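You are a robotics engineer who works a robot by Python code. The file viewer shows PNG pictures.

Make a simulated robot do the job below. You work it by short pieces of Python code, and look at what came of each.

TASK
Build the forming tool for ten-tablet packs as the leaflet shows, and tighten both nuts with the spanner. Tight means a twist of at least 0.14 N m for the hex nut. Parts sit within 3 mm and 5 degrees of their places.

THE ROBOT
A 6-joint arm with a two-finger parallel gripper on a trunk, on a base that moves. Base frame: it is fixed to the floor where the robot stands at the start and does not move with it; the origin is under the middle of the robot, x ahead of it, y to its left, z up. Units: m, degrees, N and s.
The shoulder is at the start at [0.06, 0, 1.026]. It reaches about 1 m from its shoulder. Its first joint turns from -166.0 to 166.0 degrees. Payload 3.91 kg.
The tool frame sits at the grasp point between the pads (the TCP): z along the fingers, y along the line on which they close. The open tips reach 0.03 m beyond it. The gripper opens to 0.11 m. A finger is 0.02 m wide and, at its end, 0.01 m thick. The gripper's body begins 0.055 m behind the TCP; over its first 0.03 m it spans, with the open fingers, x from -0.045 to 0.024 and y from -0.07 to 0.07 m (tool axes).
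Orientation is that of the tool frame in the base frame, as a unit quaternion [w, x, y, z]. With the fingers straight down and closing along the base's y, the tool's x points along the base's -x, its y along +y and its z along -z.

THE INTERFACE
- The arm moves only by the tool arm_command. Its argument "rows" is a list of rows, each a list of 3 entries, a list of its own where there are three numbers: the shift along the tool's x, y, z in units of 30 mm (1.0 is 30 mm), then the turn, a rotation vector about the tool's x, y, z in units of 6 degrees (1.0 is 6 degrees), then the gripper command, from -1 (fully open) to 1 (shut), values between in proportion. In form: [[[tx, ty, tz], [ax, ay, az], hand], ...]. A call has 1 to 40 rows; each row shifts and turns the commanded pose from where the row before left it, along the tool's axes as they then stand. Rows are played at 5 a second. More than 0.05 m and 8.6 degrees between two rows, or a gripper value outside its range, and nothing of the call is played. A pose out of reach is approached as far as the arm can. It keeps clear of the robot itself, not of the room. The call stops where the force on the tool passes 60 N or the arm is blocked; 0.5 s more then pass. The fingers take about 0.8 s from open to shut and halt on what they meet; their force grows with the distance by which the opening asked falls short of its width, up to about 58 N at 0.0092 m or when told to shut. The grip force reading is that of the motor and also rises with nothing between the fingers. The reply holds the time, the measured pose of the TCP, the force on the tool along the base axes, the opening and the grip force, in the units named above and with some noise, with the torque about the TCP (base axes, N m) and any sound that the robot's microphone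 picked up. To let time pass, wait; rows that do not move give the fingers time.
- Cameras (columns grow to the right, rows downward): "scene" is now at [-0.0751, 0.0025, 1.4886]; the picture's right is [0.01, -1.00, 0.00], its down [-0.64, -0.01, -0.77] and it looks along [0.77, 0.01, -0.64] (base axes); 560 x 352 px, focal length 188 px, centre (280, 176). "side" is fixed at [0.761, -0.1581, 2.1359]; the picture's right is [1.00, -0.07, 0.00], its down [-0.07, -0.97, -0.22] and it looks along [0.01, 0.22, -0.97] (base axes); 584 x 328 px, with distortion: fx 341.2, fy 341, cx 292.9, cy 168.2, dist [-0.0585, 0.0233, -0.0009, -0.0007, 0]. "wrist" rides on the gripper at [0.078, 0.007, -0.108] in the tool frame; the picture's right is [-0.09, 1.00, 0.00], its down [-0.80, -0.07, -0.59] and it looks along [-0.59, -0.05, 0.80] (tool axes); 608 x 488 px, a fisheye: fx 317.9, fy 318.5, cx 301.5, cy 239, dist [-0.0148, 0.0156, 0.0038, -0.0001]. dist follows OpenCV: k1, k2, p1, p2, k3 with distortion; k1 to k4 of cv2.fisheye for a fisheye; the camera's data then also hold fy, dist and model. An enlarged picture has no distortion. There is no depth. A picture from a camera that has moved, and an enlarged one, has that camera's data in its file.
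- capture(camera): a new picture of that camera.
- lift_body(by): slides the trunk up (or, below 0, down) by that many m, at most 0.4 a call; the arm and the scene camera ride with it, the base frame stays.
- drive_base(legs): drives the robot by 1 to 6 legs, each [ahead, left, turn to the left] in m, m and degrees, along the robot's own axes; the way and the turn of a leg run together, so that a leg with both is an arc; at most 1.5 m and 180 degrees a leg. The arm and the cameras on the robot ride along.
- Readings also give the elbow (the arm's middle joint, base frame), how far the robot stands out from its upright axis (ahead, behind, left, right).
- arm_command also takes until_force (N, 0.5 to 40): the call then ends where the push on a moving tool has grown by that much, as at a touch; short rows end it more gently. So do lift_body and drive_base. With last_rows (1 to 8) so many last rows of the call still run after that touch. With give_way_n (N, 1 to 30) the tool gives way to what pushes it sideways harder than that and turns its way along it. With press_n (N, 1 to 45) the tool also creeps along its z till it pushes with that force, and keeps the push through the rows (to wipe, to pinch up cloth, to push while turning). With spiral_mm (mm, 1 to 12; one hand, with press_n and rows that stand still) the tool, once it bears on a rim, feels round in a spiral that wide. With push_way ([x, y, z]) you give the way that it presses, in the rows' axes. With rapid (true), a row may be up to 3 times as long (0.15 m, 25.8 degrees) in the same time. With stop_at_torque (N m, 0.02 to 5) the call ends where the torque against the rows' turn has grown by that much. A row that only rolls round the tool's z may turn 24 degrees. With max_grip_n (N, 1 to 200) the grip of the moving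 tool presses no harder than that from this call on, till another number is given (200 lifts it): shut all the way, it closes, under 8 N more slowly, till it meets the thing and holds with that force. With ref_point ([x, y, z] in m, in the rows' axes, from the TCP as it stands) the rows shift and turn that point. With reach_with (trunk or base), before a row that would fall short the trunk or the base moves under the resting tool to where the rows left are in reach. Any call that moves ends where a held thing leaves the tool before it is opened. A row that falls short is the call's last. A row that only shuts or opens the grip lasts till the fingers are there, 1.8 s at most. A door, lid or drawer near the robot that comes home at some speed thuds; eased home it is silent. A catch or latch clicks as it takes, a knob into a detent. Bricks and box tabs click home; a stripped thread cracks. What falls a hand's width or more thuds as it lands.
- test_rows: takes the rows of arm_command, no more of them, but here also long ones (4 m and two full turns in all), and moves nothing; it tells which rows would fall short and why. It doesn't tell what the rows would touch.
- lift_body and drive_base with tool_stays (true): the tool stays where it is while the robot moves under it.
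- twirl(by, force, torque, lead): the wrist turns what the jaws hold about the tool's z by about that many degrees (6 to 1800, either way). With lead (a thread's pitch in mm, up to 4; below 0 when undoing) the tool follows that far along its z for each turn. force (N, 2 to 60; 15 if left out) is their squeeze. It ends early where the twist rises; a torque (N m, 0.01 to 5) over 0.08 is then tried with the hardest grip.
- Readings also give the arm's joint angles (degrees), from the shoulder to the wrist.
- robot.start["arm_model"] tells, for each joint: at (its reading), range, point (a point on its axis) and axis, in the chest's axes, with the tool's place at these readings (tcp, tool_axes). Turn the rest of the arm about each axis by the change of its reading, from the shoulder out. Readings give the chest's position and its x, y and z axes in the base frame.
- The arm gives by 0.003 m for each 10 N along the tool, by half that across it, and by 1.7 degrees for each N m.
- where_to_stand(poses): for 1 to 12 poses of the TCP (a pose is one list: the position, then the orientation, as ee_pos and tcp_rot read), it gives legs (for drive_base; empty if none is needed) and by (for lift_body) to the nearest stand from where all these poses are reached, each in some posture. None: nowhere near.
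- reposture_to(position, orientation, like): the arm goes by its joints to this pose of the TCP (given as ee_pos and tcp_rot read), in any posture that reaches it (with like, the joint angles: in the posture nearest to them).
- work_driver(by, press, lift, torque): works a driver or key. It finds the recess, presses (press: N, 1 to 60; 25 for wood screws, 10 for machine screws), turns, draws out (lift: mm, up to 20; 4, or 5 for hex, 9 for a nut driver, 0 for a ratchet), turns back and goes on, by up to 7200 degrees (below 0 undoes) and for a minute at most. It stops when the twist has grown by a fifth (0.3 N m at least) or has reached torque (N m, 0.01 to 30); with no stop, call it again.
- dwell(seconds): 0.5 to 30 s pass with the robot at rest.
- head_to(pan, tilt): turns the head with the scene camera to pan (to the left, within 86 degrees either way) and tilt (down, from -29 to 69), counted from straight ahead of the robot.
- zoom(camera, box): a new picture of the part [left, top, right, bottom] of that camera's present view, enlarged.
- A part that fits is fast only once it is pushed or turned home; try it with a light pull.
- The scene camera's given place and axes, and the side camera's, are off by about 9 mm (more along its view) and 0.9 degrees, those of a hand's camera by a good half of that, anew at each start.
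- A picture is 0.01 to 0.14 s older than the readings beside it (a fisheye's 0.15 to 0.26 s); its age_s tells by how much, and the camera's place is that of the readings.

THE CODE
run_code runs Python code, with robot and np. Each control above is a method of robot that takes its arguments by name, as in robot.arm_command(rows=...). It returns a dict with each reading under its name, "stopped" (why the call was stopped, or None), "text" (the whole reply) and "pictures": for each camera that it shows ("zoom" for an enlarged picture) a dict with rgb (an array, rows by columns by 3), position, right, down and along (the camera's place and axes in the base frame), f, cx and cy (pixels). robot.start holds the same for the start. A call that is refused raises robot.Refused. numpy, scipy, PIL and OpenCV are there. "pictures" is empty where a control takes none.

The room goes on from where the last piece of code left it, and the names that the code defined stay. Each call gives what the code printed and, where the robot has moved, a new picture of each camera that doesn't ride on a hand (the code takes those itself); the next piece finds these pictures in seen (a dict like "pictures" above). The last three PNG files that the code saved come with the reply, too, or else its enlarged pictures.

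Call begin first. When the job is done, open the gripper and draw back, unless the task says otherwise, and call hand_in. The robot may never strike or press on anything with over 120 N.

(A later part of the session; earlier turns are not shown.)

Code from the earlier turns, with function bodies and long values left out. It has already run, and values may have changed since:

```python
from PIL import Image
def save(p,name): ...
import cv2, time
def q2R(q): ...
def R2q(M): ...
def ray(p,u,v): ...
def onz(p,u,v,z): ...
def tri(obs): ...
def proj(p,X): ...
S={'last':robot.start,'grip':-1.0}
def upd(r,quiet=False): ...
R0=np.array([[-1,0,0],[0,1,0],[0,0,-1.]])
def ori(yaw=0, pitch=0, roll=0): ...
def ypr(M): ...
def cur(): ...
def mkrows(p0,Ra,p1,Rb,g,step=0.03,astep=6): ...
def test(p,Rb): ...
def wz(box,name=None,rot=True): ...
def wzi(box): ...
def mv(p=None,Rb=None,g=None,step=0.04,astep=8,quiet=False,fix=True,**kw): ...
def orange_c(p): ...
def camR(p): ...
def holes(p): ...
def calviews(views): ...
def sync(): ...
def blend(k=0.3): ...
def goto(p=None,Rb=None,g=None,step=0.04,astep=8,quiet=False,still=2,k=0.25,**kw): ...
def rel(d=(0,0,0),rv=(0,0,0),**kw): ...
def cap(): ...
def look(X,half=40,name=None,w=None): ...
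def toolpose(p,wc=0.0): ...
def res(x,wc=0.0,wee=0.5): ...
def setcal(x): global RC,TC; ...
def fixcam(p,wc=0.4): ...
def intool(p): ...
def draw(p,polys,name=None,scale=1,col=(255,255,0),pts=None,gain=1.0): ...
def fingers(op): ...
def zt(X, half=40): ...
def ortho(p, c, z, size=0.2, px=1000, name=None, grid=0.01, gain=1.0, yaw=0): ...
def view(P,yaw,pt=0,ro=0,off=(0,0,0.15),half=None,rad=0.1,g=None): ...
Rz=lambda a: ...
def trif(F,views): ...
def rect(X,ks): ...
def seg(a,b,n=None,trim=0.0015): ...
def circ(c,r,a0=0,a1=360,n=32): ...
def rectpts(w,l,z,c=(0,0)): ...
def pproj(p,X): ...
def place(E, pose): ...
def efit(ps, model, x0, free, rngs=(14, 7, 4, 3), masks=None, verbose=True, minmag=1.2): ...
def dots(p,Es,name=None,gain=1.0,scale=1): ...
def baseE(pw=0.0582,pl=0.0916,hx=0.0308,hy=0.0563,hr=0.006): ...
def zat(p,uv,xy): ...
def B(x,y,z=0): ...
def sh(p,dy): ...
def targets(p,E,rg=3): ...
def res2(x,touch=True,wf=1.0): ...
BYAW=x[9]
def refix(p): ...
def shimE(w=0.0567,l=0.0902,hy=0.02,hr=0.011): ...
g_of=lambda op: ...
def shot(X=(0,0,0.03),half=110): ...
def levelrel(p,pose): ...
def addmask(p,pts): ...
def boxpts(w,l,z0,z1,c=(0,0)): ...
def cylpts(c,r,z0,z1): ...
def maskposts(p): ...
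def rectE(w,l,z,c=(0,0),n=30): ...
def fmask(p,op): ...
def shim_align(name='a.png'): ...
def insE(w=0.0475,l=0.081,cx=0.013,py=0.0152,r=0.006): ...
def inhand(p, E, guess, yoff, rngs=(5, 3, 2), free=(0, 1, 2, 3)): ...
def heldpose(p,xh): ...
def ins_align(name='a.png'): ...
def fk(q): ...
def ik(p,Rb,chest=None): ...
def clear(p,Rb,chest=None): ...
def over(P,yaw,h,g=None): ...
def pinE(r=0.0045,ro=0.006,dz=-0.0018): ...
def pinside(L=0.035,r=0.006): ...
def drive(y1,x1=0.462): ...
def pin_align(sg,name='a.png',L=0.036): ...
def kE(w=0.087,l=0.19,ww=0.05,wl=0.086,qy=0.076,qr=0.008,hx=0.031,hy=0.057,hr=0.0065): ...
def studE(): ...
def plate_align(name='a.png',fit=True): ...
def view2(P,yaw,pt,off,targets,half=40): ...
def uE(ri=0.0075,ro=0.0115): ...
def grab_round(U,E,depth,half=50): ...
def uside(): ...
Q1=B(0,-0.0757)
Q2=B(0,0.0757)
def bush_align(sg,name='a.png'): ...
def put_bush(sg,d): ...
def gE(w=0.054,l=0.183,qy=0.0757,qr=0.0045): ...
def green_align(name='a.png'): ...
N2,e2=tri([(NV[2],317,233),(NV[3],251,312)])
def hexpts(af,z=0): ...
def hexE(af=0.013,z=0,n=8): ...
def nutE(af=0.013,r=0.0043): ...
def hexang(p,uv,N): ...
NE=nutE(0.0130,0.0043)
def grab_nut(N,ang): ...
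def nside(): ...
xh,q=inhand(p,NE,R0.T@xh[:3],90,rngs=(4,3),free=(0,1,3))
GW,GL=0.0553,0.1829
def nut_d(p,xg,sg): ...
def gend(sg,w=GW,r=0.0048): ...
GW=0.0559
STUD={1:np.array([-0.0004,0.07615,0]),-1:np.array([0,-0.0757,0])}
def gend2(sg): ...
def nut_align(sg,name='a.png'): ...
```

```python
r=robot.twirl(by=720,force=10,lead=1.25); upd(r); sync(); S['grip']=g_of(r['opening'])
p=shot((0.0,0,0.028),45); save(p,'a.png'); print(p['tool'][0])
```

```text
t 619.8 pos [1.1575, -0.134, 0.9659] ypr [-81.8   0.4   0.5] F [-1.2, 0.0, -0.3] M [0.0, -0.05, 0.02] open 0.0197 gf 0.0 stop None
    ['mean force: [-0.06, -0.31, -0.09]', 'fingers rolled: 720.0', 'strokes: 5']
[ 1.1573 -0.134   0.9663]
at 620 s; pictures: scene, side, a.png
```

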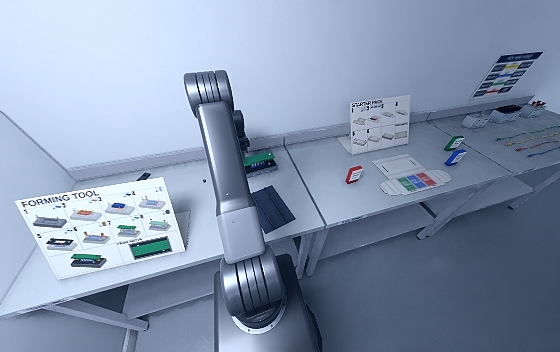

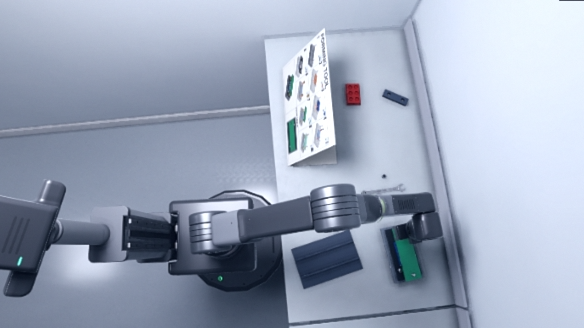

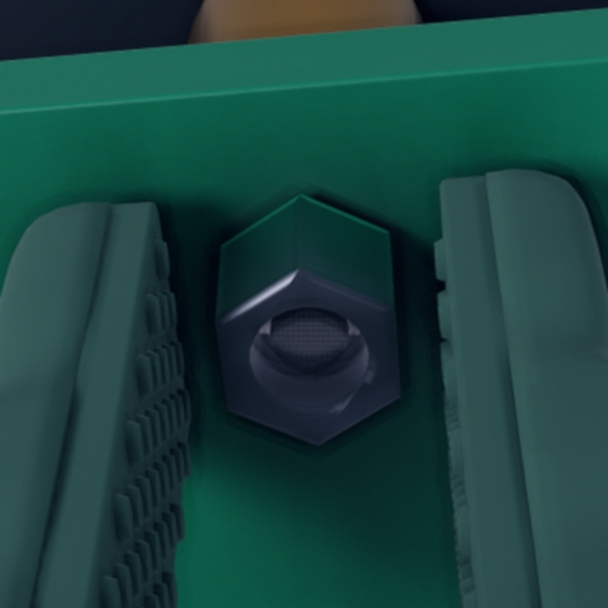

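```python
def nutz(p,Q):
    t,Rt=p['tool']; p['mask'][:]=0
    x=efit(p,lambda x:place(NE[48:],x),[t[0],t[1],t[2]-0.021,0],[0,1],rngs=(25,12,6,3)); 
    o=p['position']; d=x[:3]-o; s_=((Q[:2]-o[:2])@d[:2])/(d[:2]@d[:2]); print('nut top',o+s_*d); return o+s_*d
nutz(p,Q2)
r=robot.twirl(by=1440,force=10,lead=1.25); upd(r); sync(); S['grip']=g_of(r['opening'])
p=shot((0.0,0,0.028),45); save(p,'a.png'); print(p['tool'][0]); nutz(p,Q2)
```

```text
fit [ 1.1576 -0.1342  0.9453  0.    ] n 32 med px 0.79 inl 0.84
nut top [ 1.1576 -0.1344  0.9449]
t 694.5 pos [1.1575, -0.1339, 0.9651] ypr [-51.4   0.4  -0.2] F [0.1, 0.4, 0.1] M [0.02, -0.02, 0.0] open 0.0407 gf 0.1 stop it turns too hard, or the strokes slip, at about 0.22 N m
    ['mean force: [0.25, 0.01, -0.15]', 'fingers rolled: 730.0', 'strokes: 8', 'stopped: it turns too hard, or the strokes slip, at about 0.22 N m']
[ 1.1574 -0.1339  0.9652]
fit [ 1.1571 -0.134   0.9442  0.    ] n 30 med px 0.79 inl 0.53
nut top [ 1.1573 -0.1343  0.9436]
at 695 s; pictures: scene, side, a.png
```

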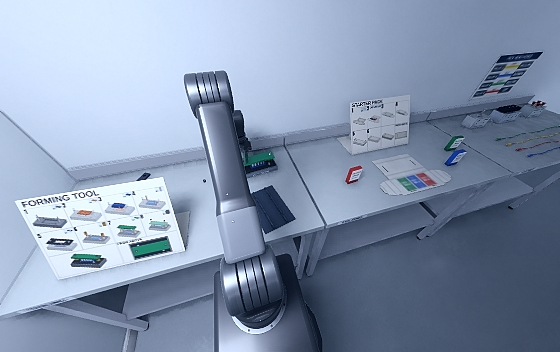

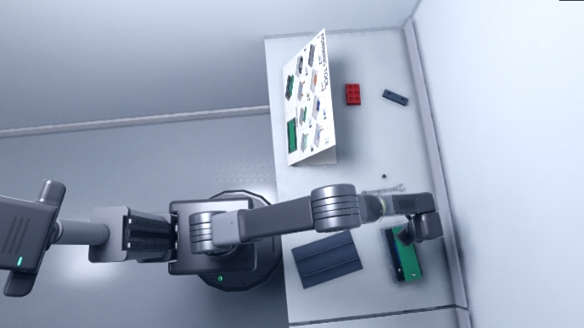

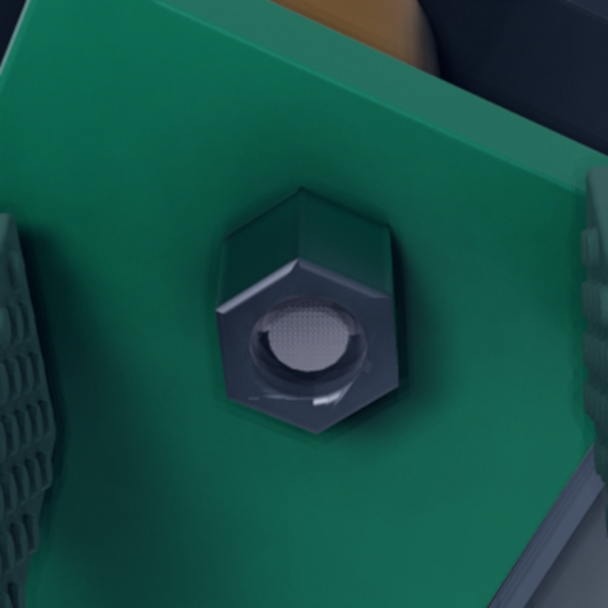

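```python
def meanM(n=4):
    Ms=[];Fs=[]
    for i in range(n):
        r=robot.dwell(seconds=0.5); Ms.append(r['moment']); Fs.append(r['mean force'])
    upd(r,True); return np.mean(Fs,0),np.mean(Ms,0)
print(robot.dwell(seconds=1)['text'])
goto(g=g_of(0.019),still=3,quiet=True)
goto(g=1,still=8,max_grip_n=45)
print(meanM())
for i in range(12):
    r=rel(rv=(0,0,3 if i<6 else 7),quiet=True,still=1)
    F_,M_=meanM(3); print(np.round(ypr(cur()[1])[0],1),np.round(F_,1),np.round(M_,3),r['opening'])
```

```text
time_s: 695.5
ee_pos: [1.1575, -0.1338, 0.9651]
tcp_rot: [0.002, 0.434, 0.901, -0.003]
force: [-0.5, -0.4, -0.1]
mean force: [0.07, -0.21, -0.04]
moment: [0.04, 0.02, -0.03]
opening: 0.0407
gripper_force: 0.1
joint angles: [-3.8, 57.7, 0.0, 62.1, -0.4, 60.0, 55.1]
elbow: [0.8591, -0.0851, 1.3943]
trunk travel left (down, up): [-0.537, 0.003]
robot x, y, heading: [0.467, -0.1034, -0.2]
stands out: [0.749, 0.28, 0.28, 0.28]
chest position: [0.4686, -0.1042, 1.1217]
chest axes: [[1.0, -0.0062, -0.0019], [0.0062, 1.0, -0.0001], [0.0019, 0.0001, 1.0]]
head pan, tilt: [-15.0, 45.0]
t 700.7 pos [1.1575, -0.1339, 0.9649] ypr [-51.4   0.7  -0.1] F [0.3, -1.5, -0.1] M [-0.03, 0.03, 0.02] open 0.0117 gf 42.1 stop None
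    ['mean force: [0.52, -0.78, 0.08]', "joints allow a turn about the tool's z of: [110.0, -220.0]"]
(array([ 0.2975, -1.0875,  0.0275]), array([-0.0175,  0.0075,  0.0125]))
-48.8 [-0.2 -1.3 -0. ] [-0.02  -0.017 -0.023] 0.0117
-45.6 [-0.  -1.1 -0.2] [-0.003 -0.027  0.01 ] 0.0117
-42.6 [-0.1 -1.4 -0.2] [-0.007 -0.037 -0.047] 0.0117
-39.4 [ 0.  -1.5  0. ] [ 0.003  0.003 -0.007] 0.0117
-36.6 [-0.9 -3.4  0.1] [-0.04  -0.023 -0.017] 0.0117
-33.4 [-0.3 -1.6  0.1] [-0.02  -0.023 -0.017] 0.0117
-26.8 [-0.7 -1.  -3.8] [-0.02  -0.03  -0.013] 0.0117
-19.7 [-1.5 -3.2 -1.5] [-0.003 -0.013  0.   ] 0.0117
-12.4 [ 2.  -2.1 -1.2] [ 0.003 -0.023 -0.01 ] 0.0117
-5.4 [ 2.5 -1.8 -1.7] [-0.023  0.023  0.003] 0.0117
1.4 [-0.3 -1.3 -0.4] [-0.033 -0.03  -0.003] 0.0117
8.5 [-0.8 -1.2 -0.6] [-0.01  -0.023 -0.017] 0.0117
at 728 s; pictures: scene, side
```

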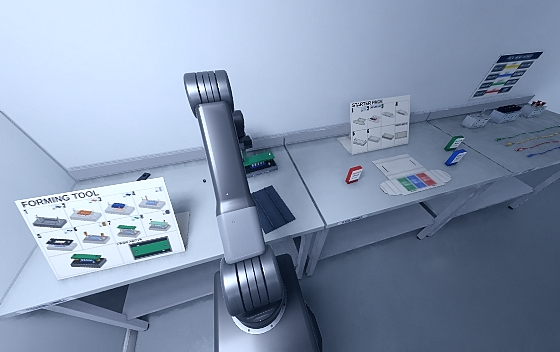

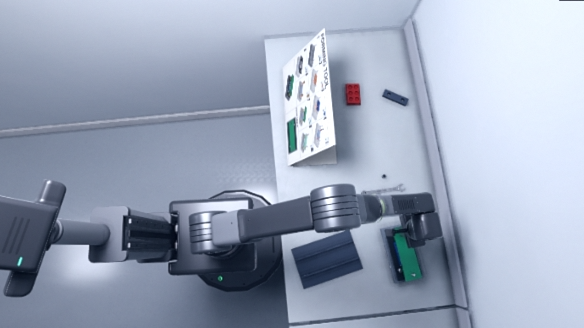

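```python
r=goto(Rb=ori(-40),quiet=True,astep=4)
LOG=[]
for i in range(22):
    r=rel(rv=(0,0,-2),quiet=True,still=1)
    F_,M_=meanM(4); y=ypr(cur()[1])[0]; print(np.round(y,1),np.round(F_,1),np.round(M_,3),r['opening'],r['ee_pos'][2]); LOG.append((y,M_[2]))
    if M_[2]>0.06: break
p=shot((0.0,0,0.028),45); save(p,'a.png')
```

```text
-41.9 [-0.2 -1.2 -0.2] [-0.028  0.035  0.062] 0.0118 0.9651
at 734 s; pictures: scene, side, a.png
```

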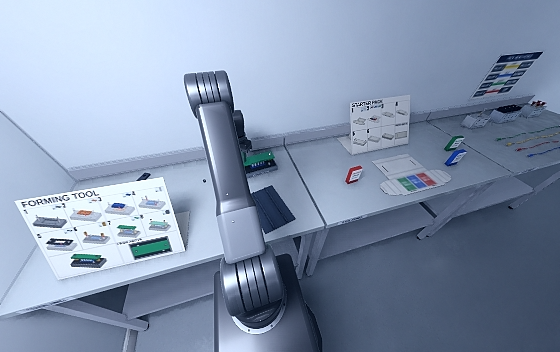

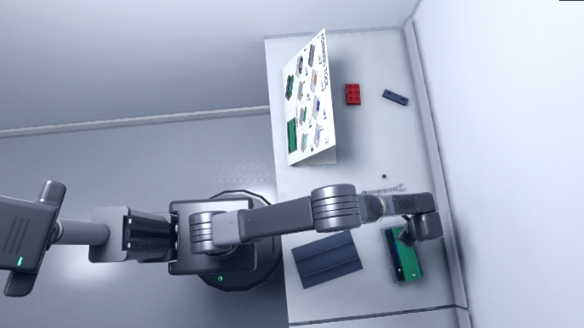

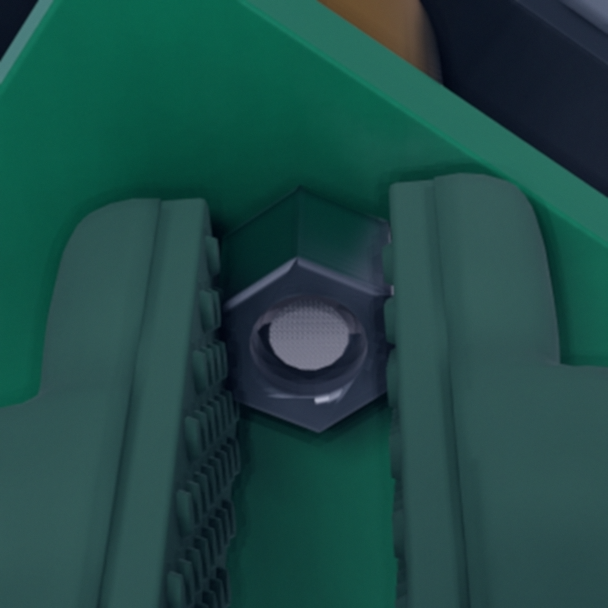

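```python
print(meanM(10))
def stepM(da,n=8):
    r=rel(rv=(0,0,da),quiet=True,still=1,astep=4)
    F_,M_=meanM(n); y=ypr(cur()[1])[0]; print(da,np.round(y,1),np.round(F_,1),np.round(M_,3),r['opening'],r['ee_pos'][2]); return M_[2]
for da in (1,1,2,4,30,-10,-10,-6,-4,-3,-3,-2,-2,-2,-2):
    m=stepM(da)
    if m>0.085: break
```

```text
(array([-0.396, -0.877, -0.417]), array([-0.021,  0.028,  0.062]))
1 -41.3 [ 2.6 -1.9 -0.2] [-0.058 -0.044  0.039] 0.0117 0.9651
1 -40.3 [ 2.4 -1.4  0.1] [-0.136 -0.042 -0.025] 0.0117 0.9651
2 -38.5 [ 0.1 -1.1  0.1] [-0.029 -0.019 -0.012] 0.0117 0.9652
4 -34.2 [ 2.6 -1.7  1.6] [ 0.    -0.024 -0.014] 0.0117 0.9652
30 -4.4 [-0.3 -1.7 -0. ] [-0.059 -0.011  0.008] 0.0117 0.9652
-10 -14.0 [-0.1 -1.  -0. ] [-0.015 -0.021  0.034] 0.0117 0.9652
-10 -23.9 [-0.3 -1.1  0.1] [-0.01  -0.039  0.035] 0.0117 0.9652
-6 -30.0 [-1.  -3.5  0. ] [-0.059 -0.015  0.031] 0.0117 0.9652
-4 -33.8 [ 2.  -4.2  0. ] [-0.109 -0.019  0.042] 0.0117 0.9651
-3 -37.1 [ 1.6 -4.2  0. ] [-0.106 -0.034  0.048] 0.0117 0.9651
-3 -40.0 [-0.9 -3.2  0. ] [-0.114  0.04   0.048] 0.0117 0.9651
-2 -42.1 [-1.1 -3.5  0.1] [-0.076 -0.047  0.072] 0.0117 0.9651
-2 -43.7 [-0.3 -1.4  0. ] [-0.023 -0.029  0.049] 0.0117 0.9651
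-2 -46.2 [-0.1 -1.2  0.1] [-0.016 -0.02   0.04 ] 0.0118 0.9651
-2 -48.2 [ 1.7 -4.2  0.1] [-0.083 -0.045  0.06 ] 0.0118 0.9651
at 810 s; pictures: scene, side
```

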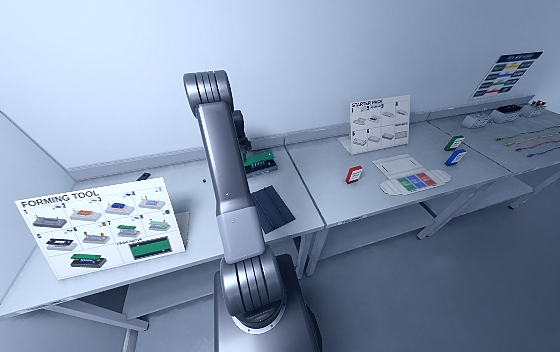

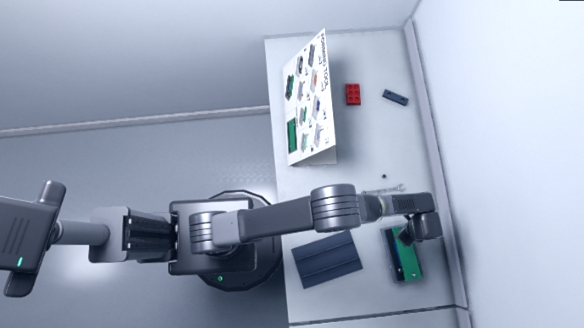

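```python
for i in range(20):
    m=stepM(-3 if i<4 else -5,6)
    if m>0.085: break
```

```text
-3 -51.1 [ 2.7 -1.7  0. ] [-0.07   0.013  0.068] 0.0118 0.965
-3 -53.9 [ 3.1 -1.6 -0.2] [-0.053 -0.028  0.035] 0.0118 0.9651
-3 -56.9 [ 0.2 -1.2  0.1] [-0.038 -0.015  0.063] 0.0118 0.9651
-3 -60.0 [-0.1 -1.   0.1] [-0.005 -0.     0.055] 0.0118 0.9651
-5 -65.1 [ 2.9 -1.6 -0. ] [-0.047 -0.003  0.082] 0.0118 0.965
-5 -69.9 [-0.2 -0.9  0.2] [-0.015  0.038  0.075] 0.0118 0.965
-5 -75.1 [1.  2.  0.1] [ 0.062 -0.045  0.067] 0.0118 0.965
-5 -80.0 [1.3 2.5 0. ] [ 0.063 -0.023  0.077] 0.0118 0.965
-5 -84.9 [1.  2.2 0. ] [ 0.043 -0.065  0.102] 0.0118 0.965
at 844 s; pictures: scene, side
```

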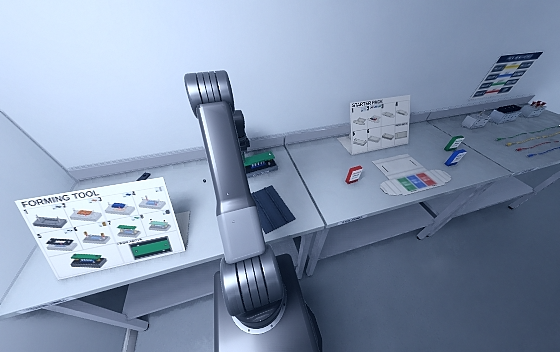

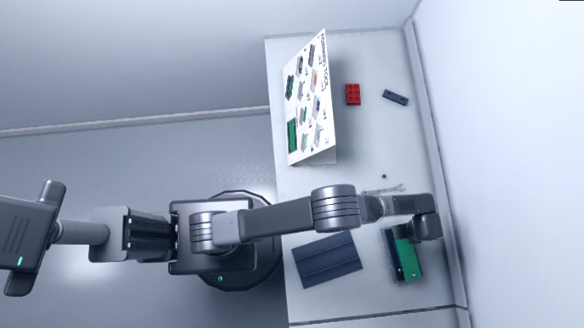

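```python
goto(Rb=ori(-22),astep=5,quiet=True)
goto(g=g_of(0.03),still=5)
rel((0,0,0.06),step=0.02,quiet=True)
goto([1.14,0.0,1.03],ori(35),quiet=True)
print(clear(N2+[0,0,0.02],ori(35.6)))
over(N2,35.6,0.09,g_of(0.03)); over(N2,35.6,0.045)
ph=grab_nut(N2,5.6)
```

```text
t 848.8 pos [1.1563, -0.1345, 0.9668] ypr [-22.3   0.2   0.2] F [-0.3, 0.7, -0.1] M [-0.02, -0.02, -0.02] open 0.0301 gf 0.1 stop None
    ['mean force: [0.22, 0.73, -0.03]', "joints allow a turn about the tool's z of: [140.0, -190.0]"]
(array([-23.,  66.,   0.,  60.,  -0.,  54., -13.]), np.float64(0.0), 'upper', np.float64(0.24), 'fore', np.float64(0.123), 'hand', np.float64(0.234))
fit [1.1404 0.0804 0.863  5.6   ] n 80 med px 0.34 inl 0.88
fit [1.1404 0.0804 0.863  5.3739] n 80 med px 0.36 inl 0.88
(array([-0.0017, -0.0004,  0.0438]), np.float64(-30.290931727497963))
t 856.6 pos [1.1408, 0.0811, 0.8854] ypr [35.6 -0.  -0.1] F [0.7, 0.3, 0.0] M [0.01, -0.01, -0.02] open 0.0301 gf 0.0 stop None
    ['mean force: [0.2, 0.07, 0.04]', "joints allow a turn about the tool's z of: [180.0, -160.0]"]
fit [1.1406 0.0812 0.863  5.3739] n 80 med px 0.55 inl 0.86
(array([0.0004, 0.0005, 0.0219]), np.float64(-30.224258131677374))
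fit [1.1403 0.0812 0.863  5.3739] n 80 med px 0.41 inl 0.88
(array([0.0006, 0.0005, 0.0219]), np.float64(-30.222585314176428))
fit [1.1402 0.0811 0.863  5.3739] n 80 med px 0.37 inl 0.88
(array([0.0004, 0.0003, 0.022 ]), np.float64(-30.22172394963647))
at 858 s; pictures: scene, side, a.png
```

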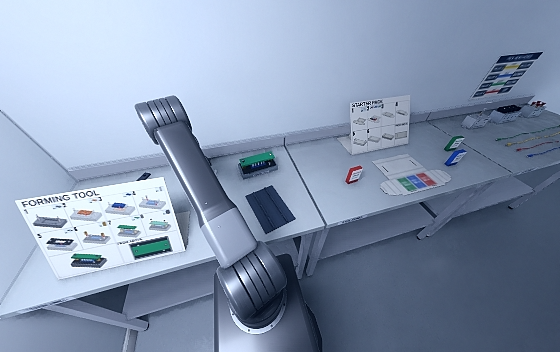

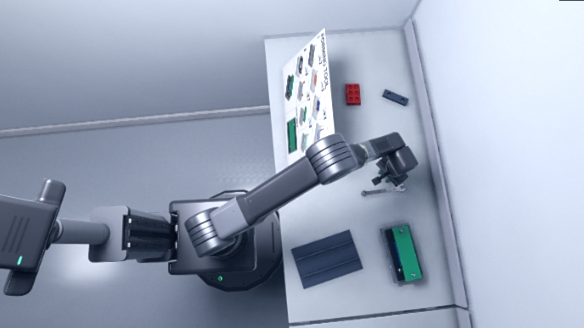

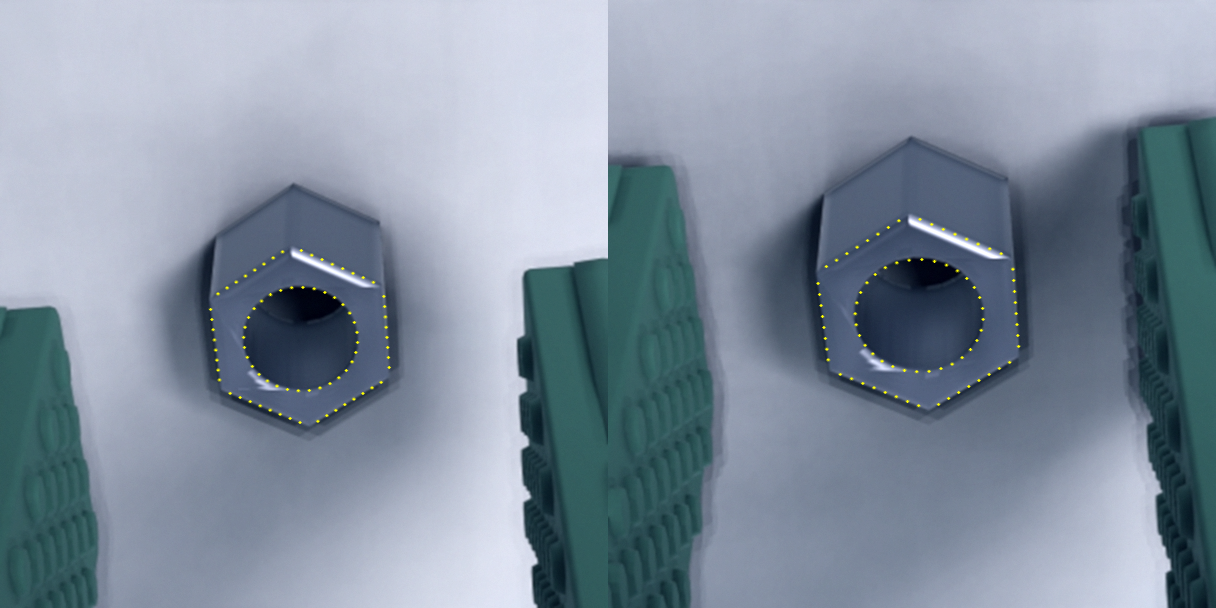

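```python
rel((0,0,-0.0012),quiet=True)
p=shot((0,0,0.024),35); zz=p['tool'][0][2]-0.863
goto(g=g_of(0.019),still=3,quiet=True)
goto(g=1,still=8,max_grip_n=20)
r=rel((0,0,0.03),step=0.01)
p=shot((0,0,0.024),35); p['mask'][:]=0
xh,q=inhand(p,NE,(0,0,zz),90,rngs=(12,6,3),free=(0,1)); dots(q,[place(nside(),xh)],'b.png',gain=1.4)
rel((0,0,0.12),quiet=True)
goto(Q1+[0,0,0.16],ori(BYAW-90),quiet=True)
goto(Q1+[0,0,0.0605+0.012+zz+0.022],step=0.01,quiet=True)
p=shot((0.01,0,0.06),75); p['mask'][:]=0; M=gend2(-1)
xg=efit(p,lambda x:place(M,x),[1.1685,-0.2093,0.9308,8.15],[0,1,3],rngs=(10,5,3)); xg=efit(p,lambda x:place(M,x),xg,[0,1,2,3],rngs=(3,2))
dots(p,[place(nside(),heldpose(p,xh)),place(M,xg)],'a.png',gain=1.2)
p2=shot((0.0,0,0.055),30); dots(p2,[place(nside(),heldpose(p2,xh)),place(M,xg),place(np.vstack([circ((0,-0.0757,0.0105),0.0028),circ((0,-0.0757,0.0),0.004)]),xg)],'c.png',gain=1.4,scale=1.5)
d=nut_d(p,xg,-1)
```

```text
t 862.7 pos [1.1407, 0.0797, 0.8832] ypr [35.6  0.  -0.3] F [-0.4, -0.9, 0.0] M [-0.01, -0.01, -0.02] open 0.0125 gf 20.3 stop None
    ['mean force: [0.06, -0.07, 0.03]', "joints allow a turn about the tool's z of: [180.0, -160.0]"]
t 864.0 pos [1.1406, 0.0795, 0.9126] ypr [35.6  0.  -0.3] F [-0.3, 0.1, 0.2] M [0.01, -0.02, 0.03] open 0.0125 gf 20.6 stop None
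    ['mean force: [0.22, -0.04, -0.29]', "joints allow a turn about the tool's z of: [180.0, -160.0]"]
fit [-0.0003  0.     -0.0202 90.      0.      0.    ] n 80 med px 0.95 inl 0.75
fit [ 1.1675 -0.2112  0.9308  8.2675] n 79 med px 0.49 inl 0.89
fit [ 1.1675 -0.211   0.9311  8.2106] n 79 med px 0.21 inl 0.96
hole-nut bottom [ -0.7683  -2.1501 -32.8495]
at 871 s; pictures: scene, side, b.png, a.png, c.png
```

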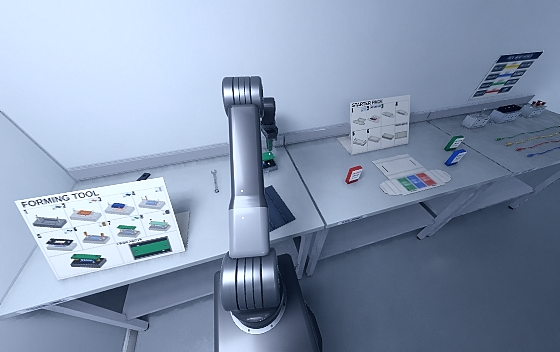

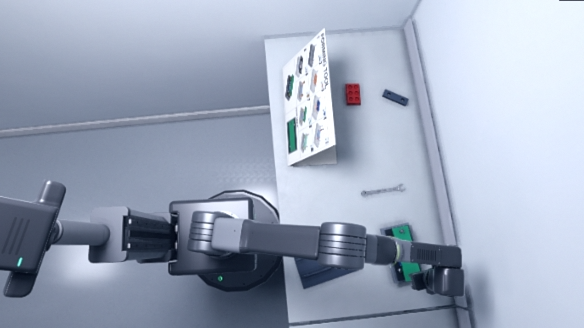

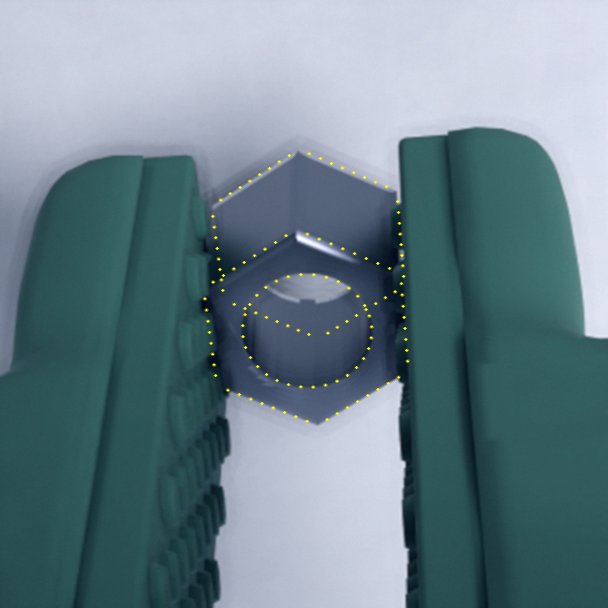

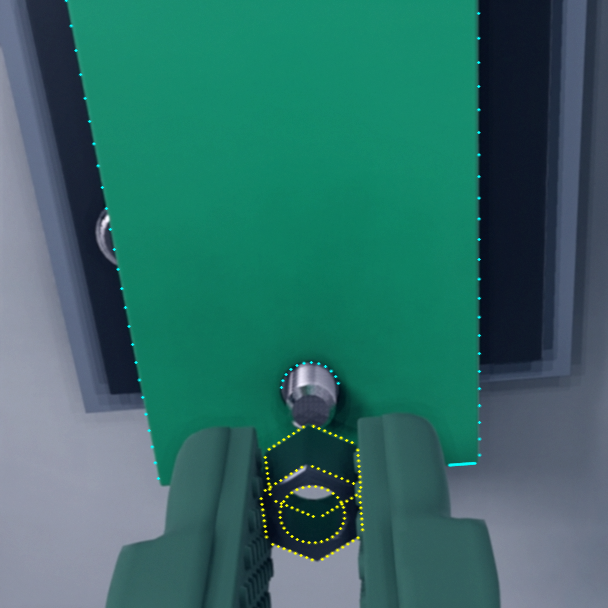

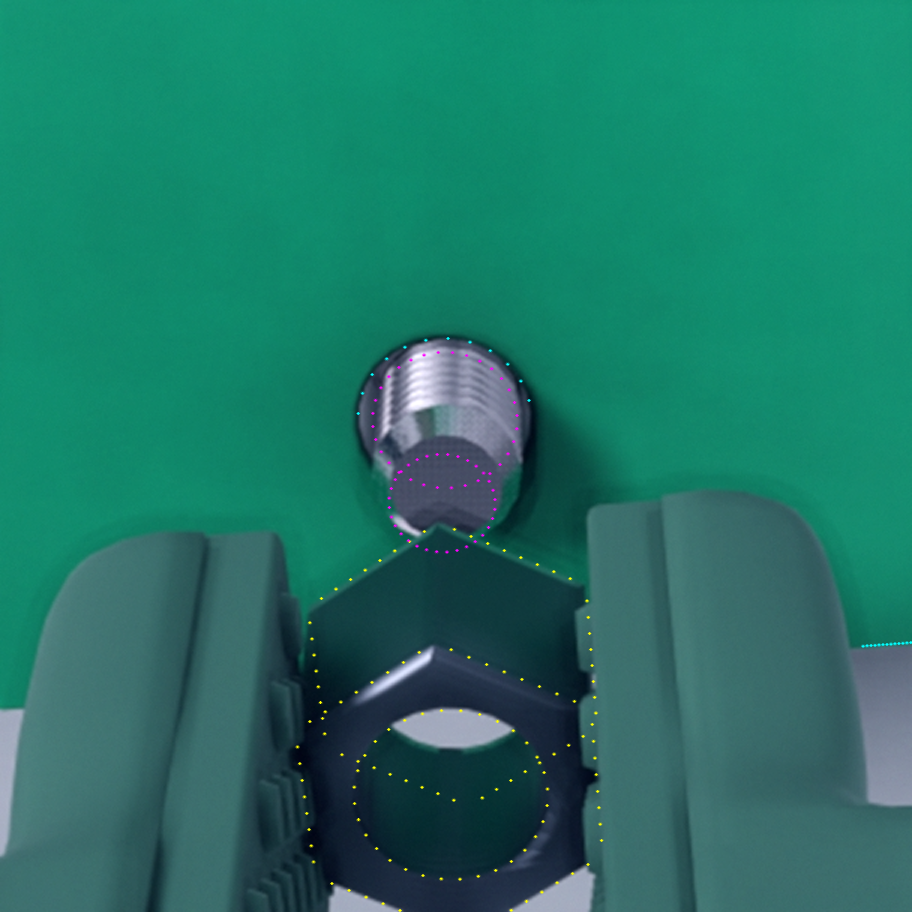

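```python
STUD[-1]=np.array([0.0002,-0.0751,0])
rel((-0.0006,-0.0015,-0.018),step=0.004,until_force=3)
for i in range(6):
    d=nut_align(-1)
    if np.abs(d[:2]).max()<0.00045 or np.abs(d[:2]).max()>0.004: break
    rel((d[0]*0.5,d[1]*0.5,0),quiet=True)
if np.abs(d[:2]).max()<0.001:
    r=rel((0,0,-0.012),step=0.0007,still=0,until_force=2.5)
    d=nut_align(-1)
    print(robot.dwell(seconds=1)['mean force'])
```

```text
t 872.5 pos [1.1778, -0.2857, 0.9784] ypr [-81.6   0.1   0.1] F [-0.1, -0.3, 0.3] M [-0.01, -0.02, -0.01] open 0.0125 gf 20.5 stop None
    ['mean force: [-0.28, 0.22, 0.03]', "joints allow a turn about the tool's z of: [100.0, -240.0]"]
fit [ 1.1679 -0.2108  0.9308  8.2489] n 77 med px 0.33 inl 0.86
fit [ 1.1679 -0.2106  0.931   8.2142] n 77 med px 0.16 inl 0.94
stud foot-nut bottom [  0.4316   0.2425 -14.8791]
t 876.1 pos [1.1789, -0.284, 0.9682] ypr [-81.6   0.1   0.1] F [-0.3, 1.4, 0.4] M [0.01, -0.01, -0.01] open 0.0125 gf 20.5 stop stopped in row 16: the force on the tool changed by as much as was asked; the commanded pose now lies on the row's line, as far along as the tool got
    ["joints allow a turn about the tool's z of: [100.0, -240.0]", "stopped in row 16: the force on the tool changed by as much as was asked; the commanded pose now lies on the row's line, as far along as the tool got"]
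fit [ 1.1685 -0.2098  0.9308  8.0161] n 53 med px 0.42 inl 0.75
fit [ 1.1685 -0.21    0.9304  8.0968] n 53 med px 0.19 inl 0.91
stud foot-nut bottom [-0.0327 -0.3095 -5.5997]
[1.85, 0.44, -0.14]
at 877 s; pictures: scene, side, a.png
```

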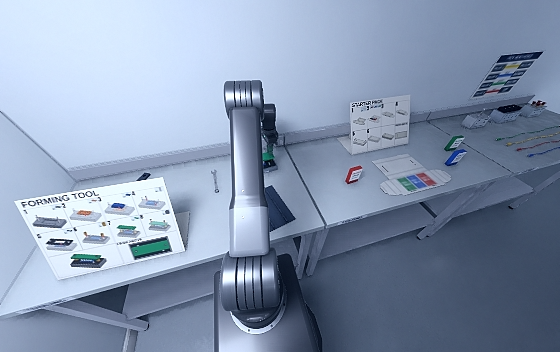

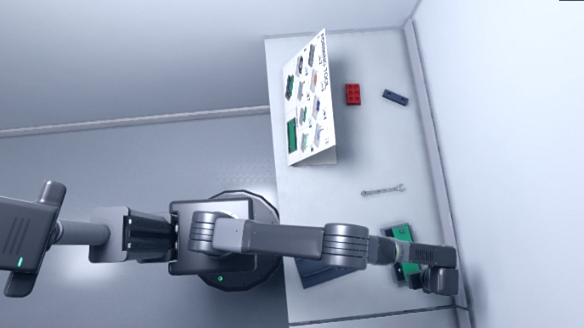

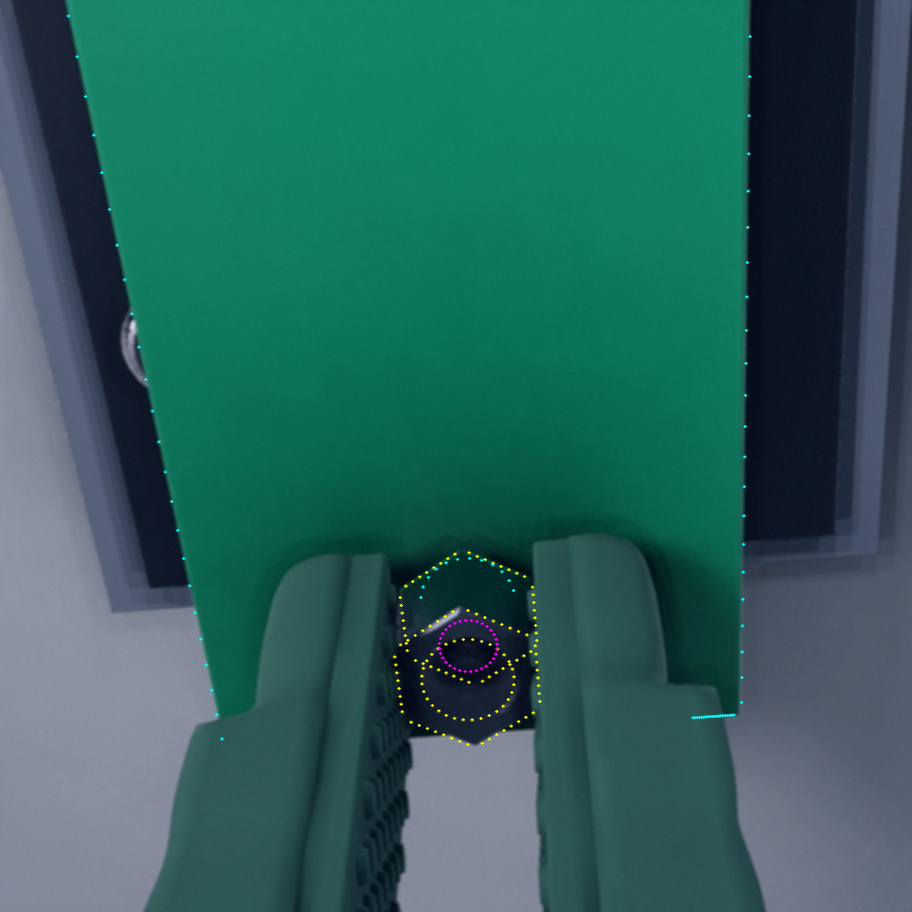

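```python
r=robot.twirl(by=1080,force=10,lead=1.25); upd(r); sync(); S['grip']=g_of(r['opening'])
p=shot((0.0,0,0.028),45); save(p,'a.png'); print(p['tool'][0]); nutz(p,Q1)
```

```text
t 940.0 pos [1.1793, -0.2861, 0.9648] ypr [-81.8  -0.2  -0.5] F [0.5, 0.3, 0.6] M [-0.01, -0.02, 0.03] open 0.0205 gf 0.0 stop None
    ['mean force: [-0.08, 0.5, -0.06]', 'fingers rolled: 1080.0', 'strokes: 7']
[ 1.1798 -0.2859  0.965 ]
fit [ 1.1797 -0.2855  0.944   0.    ] n 32 med px 0.52 inl 0.75
nut top [ 1.1796 -0.2842  0.9462]
at 940 s; pictures: scene, side, a.png
```

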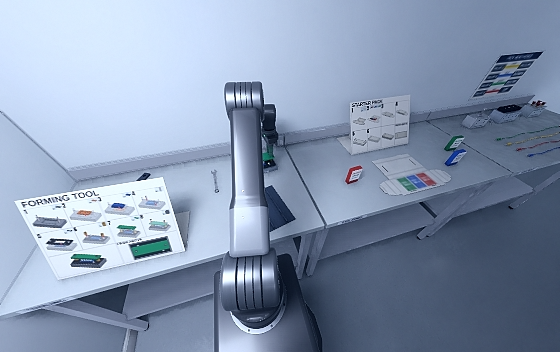

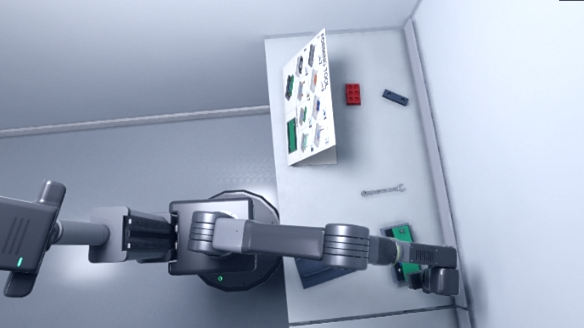

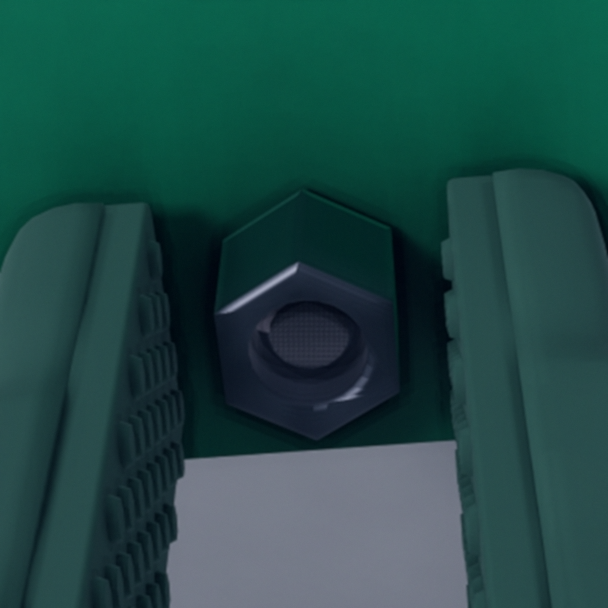

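```python
y0=ypr(cur()[1])[0]
goto(g=g_of(0.03),still=2,quiet=True)
goto(Rb=ori(y0+90),quiet=True); goto(Rb=ori(y0+180),quiet=True)
p=shot((0.0,0,0.028),45); save(p,'a.png'); nutz(p,Q1)
goto(g=g_of(0.019),still=3,quiet=True)
goto(g=1,still=8,max_grip_n=25)
def stepM(da,n=8,dz=0):
    r=rel((0,0,dz),rv=(0,0,da),quiet=True,still=1,astep=5)
    F_,M_=meanM(n); y=ypr(cur()[1])[0]; print(da,np.round(y,1),np.round(F_,1),np.round(M_,3),r['opening'],r['ee_pos'][2]); return M_[2]
for i in range(12):
    m=stepM(-20,5,-0.00007)
    if m>0.045: break
```

```text
fit [ 1.178  -0.286   0.9441  0.    ] n 30 med px 0.99 inl 0.57
nut top [ 1.1779 -0.2843  0.941 ]
t 951.5 pos [1.1795, -0.2844, 0.9658] ypr [98.  -0.1 -0.2] F [3.1, -0.1, 1.3] M [-0.02, -0.06, 0.01] open 0.0124 gf 21.1 stop None
    ['mean force: [1.86, 0.24, 1.74]', "joints allow a turn about the tool's z of: [280.0, -60.0]"]
-20 77.8 [3.  0.1 2.3] [-0.    -0.026  0.002] 0.0124 0.9657
-20 57.7 [0.  0.8 2.6] [ 0.006 -0.022  0.004] 0.0124 0.9655
-20 37.9 [-0.1  0.9  0.2] [ 0.024 -0.008 -0.008] 0.0124 0.9655
-20 17.8 [-0.5  1.2  0.1] [-0.018  0.    -0.024] 0.0124 0.9654
-20 -2.2 [-2.6  1.9  0.1] [ 0.016  0.03  -0.002] 0.0124 0.9653
-20 -22.3 [ 0.4  3.7 -0. ] [0.056 0.008 0.004] 0.0125 0.9653
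-20 -42.1 [-0.3  0.6  0.1] [ 0.008  0.008 -0.008] 0.0125 0.9637
-20 -62.1 [-0.1  1.1  0.1] [ 0.008 -0.01  -0.004] 0.0124 0.9637
-20 -82.3 [-2.5  1.5 -0.1] [0.02  0.004 0.018] 0.0124 0.9636
-20 -102.1 [-0.2  0.7  2.5] [ 0.008 -0.016  0.01 ] 0.0124 0.9635
-20 -122.1 [ 0.6  3.  -0.1] [ 0.026 -0.016  0.006] 0.0124 0.9637
-20 -142.2 [1.  3.  0.1] [ 0.054 -0.032  0.01 ] 0.0124 0.9636
at 997 s; pictures: scene, side, a.png
```

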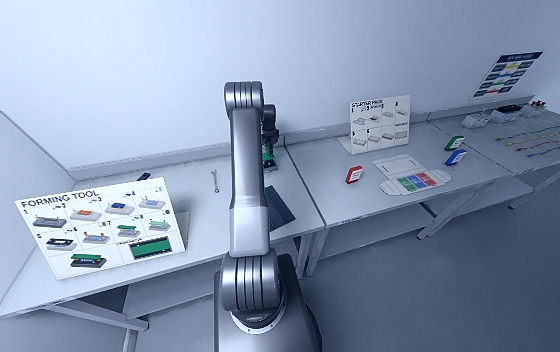

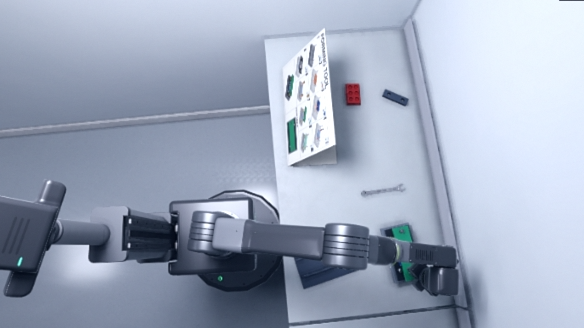

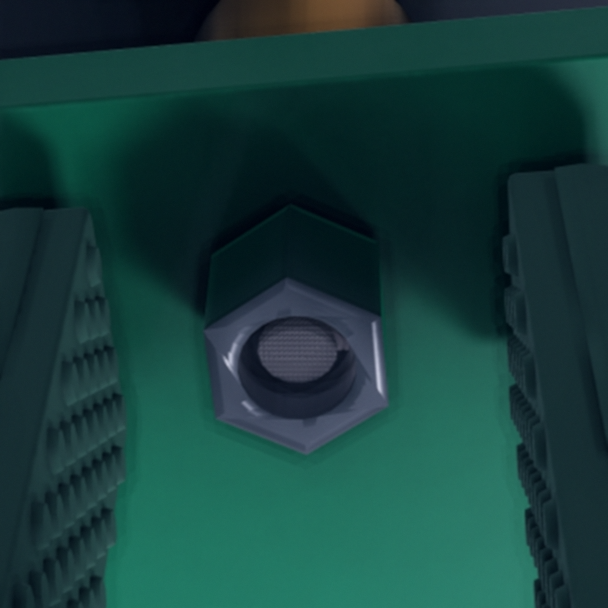

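```python
def regrip(by=240):
    y0=ypr(cur()[1])[0]
    goto(g=g_of(0.03),still=4,quiet=True)
    goto(Rb=ori(y0+by/2),quiet=True); goto(Rb=ori(y0+by),quiet=True)
    p=shot((0.0,0,0.028),45); save(p,'a.png'); nutz(p,Q1)
    goto(g=g_of(0.019),still=3,quiet=True)
    goto(g=1,still=8,max_grip_n=25)
Q1=Q1+[0,-0.0012,0]
regrip()
for i in range(12):
    m=stepM(-20,6,-0.00007)
    if m>0.04: break
```

```text
fit [ 1.1797 -0.285   0.9436  0.    ] n 32 med px 0.23 inl 0.97
nut top [ 1.1797 -0.2854  0.9444]
t 1009.6 pos [1.18, -0.2859, 0.9649] ypr [97.5 -0.4 -0.2] F [3.4, 0.1, 0.9] M [0.0, -0.04, -0.05] open 0.012 gf 20.4 stop None
    ['mean force: [2.58, -0.32, -0.02]', "joints allow a turn about the tool's z of: [280.0, -60.0]"]
-20 77.3 [-0.2  0.8  2.5] [ 0.003 -0.012  0.003] 0.012 0.9648
-20 57.5 [-0.7  1.   0. ] [ 0.005  0.002 -0.017] 0.012 0.9652
-20 37.4 [-3.3  1.6  2.6] [0.04  0.053 0.02 ] 0.012 0.9651
-20 17.5 [-2.4  1.6  0.6] [0.035 0.068 0.038] 0.012 0.965
-20 -2.4 [-2.   3.6  2.6] [0.085 0.077 0.057] 0.0121 0.9645
at 1031 s; pictures: scene, side, a.png
```

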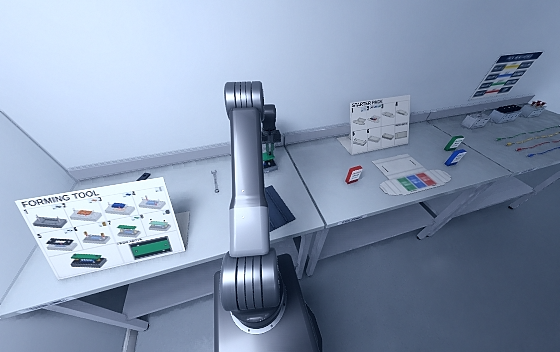

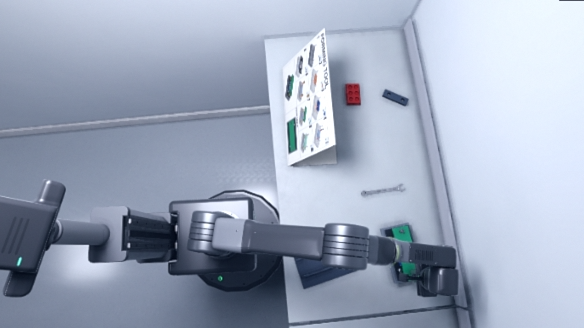

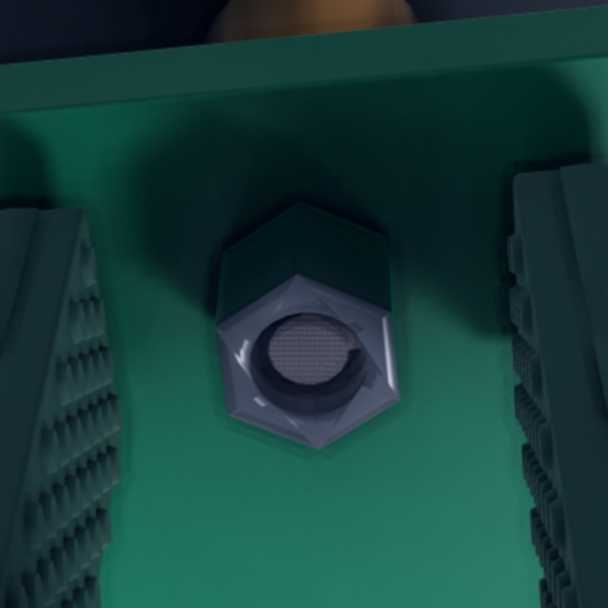

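```python
goto(Rb=ori(10),astep=5,quiet=True)
goto(g=g_of(0.03),still=5,quiet=True)
rel((0,0,0.07),step=0.02,quiet=True)
goto([1.13,-0.05,1.06],ori(0),g=-1,quiet=True)
PW=np.array([1.135,0.02,0.855])
W1=view(PW,2,off=(-0.04,0,0.16),rad=0.1); save(W1,'a.png')
W2=view(PW,92,pt=35,off=(-0.03,0,0.15),rad=0.1); save(W2,'b.png')
goto([1.13,0.0,1.05],ori(0),quiet=True)
W3=view(PW,-88,pt=0,off=(0.0,0,0.15),rad=0.1); save(W3,'c.png')
```

```text
at 1048 s; pictures: scene, side, a.png, b.png, c.png
```

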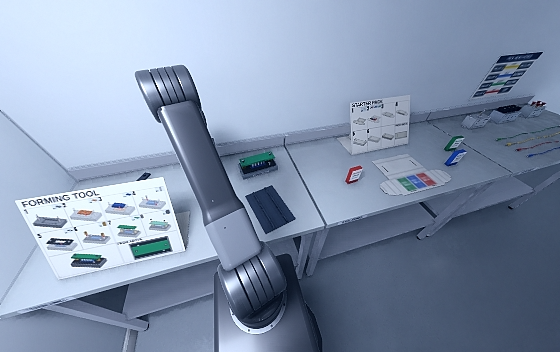

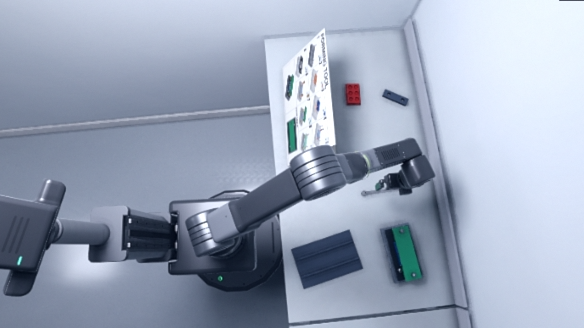

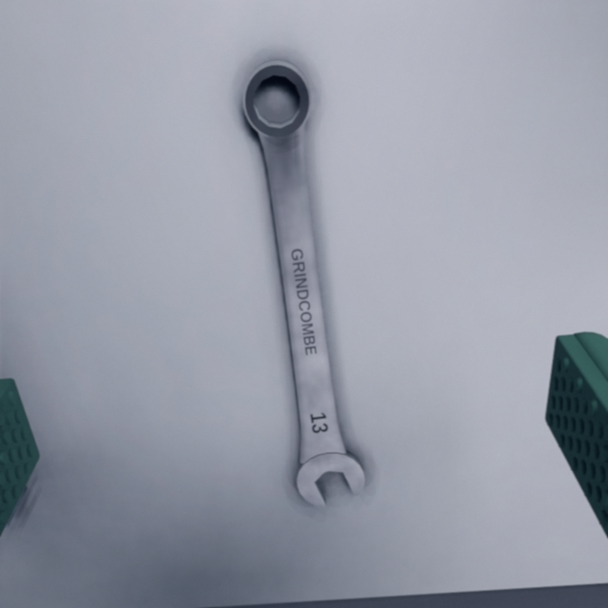

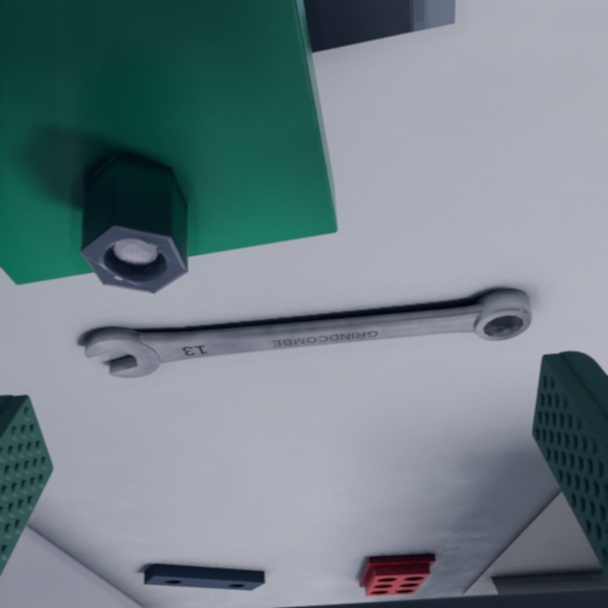

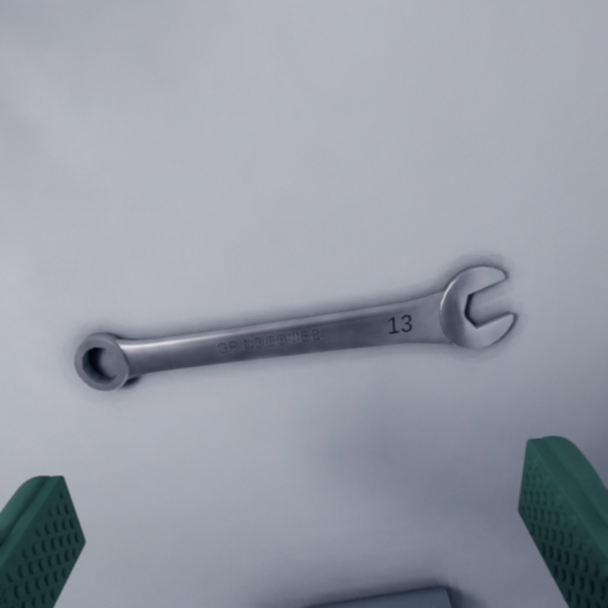

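```python
X=trif({'ring':[(276,102),(503,325),(100,363)],'root':[(329,471),(137,360),(468,294)][:0]+[None,None,None]} if False else {'ring':[(276,102),(503,325),(100,363)],'13':[(319,423),(194,351),(400,325)],'G':[(297,254),(373,334),(222,349)],'tipL':[(324,505),(85,347),(516,315)],'tipR':[(355,495),(112,373),(508,277)]},(W1,W2,W3))
RG=X['ring']; JW=(X['tipL']+X['tipR'])/2
ims=[]; WV=[]
for T,y,pt in [(RG,-88,0),(JW-[0.008,0,0],-88,0),(RG,-88,30),(JW-[0.008,0,0],-88,30)]:
    Rb=ori(y,pt); off=(0.04,0,0.09) if pt==0 else (0,0,0.1)
    print(clear(T-Rb@np.array(off),Rb)[2:], T-Rb@np.array(off)+Rb@TC)
```

```text
ring [1.0571 0.0184 0.8597] [0.0012, 0.0001, 0.0013]
13 [1.1756 0.0268 0.8571] [0.0004, 0.0003, 0.0007]
G [1.1058 0.0216 0.858 ] [0.0005, 0.0002, 0.0006]
tipL [1.2205 0.0272 0.8523] [0.0008, 0.001, 0.0002]
tipR [1.2138 0.0415 0.8559] [0.0005, 0.0011, 0.0009]
('upper', np.float64(0.343), 'fore', np.float64(0.196), 'hand', np.float64(0.215)) [1.0646 0.0545 1.0612]
('upper', np.float64(0.262), 'fore', np.float64(0.194), 'hand', np.float64(0.328)) [1.2166 0.0704 1.0556]
('upper', np.float64(0.281), 'fore', np.float64(0.083), 'hand', np.float64(0.136)) [1.0599 0.19   1.005 ]
('upper', np.float64(0.162), 'fore', np.float64(0.074), 'hand', np.float64(0.288)) [1.2119 0.2059 0.9994]
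at 1048 s; pictures: none, as the robot has not moved
```

```python
JC=JW-[0.008,0.002,0]
WV=[]
for T in (RG,JC): WV.append(view(T,-88,off=(0.055,0,0.06),half=36))
goto([1.13,0.0,1.0],ori(0),quiet=True)
for T in (RG,JC): WV.append(view(T,92,off=(-0.04,0,0.06),half=36))
Image.fromarray(np.vstack([np.hstack([p['rgb'] for p in V]) for V in (WV[:2],WV[2:])]).astype(np.uint8)).save('a.png')
```

```text
at 1058 s; pictures: scene, side, a.png
```

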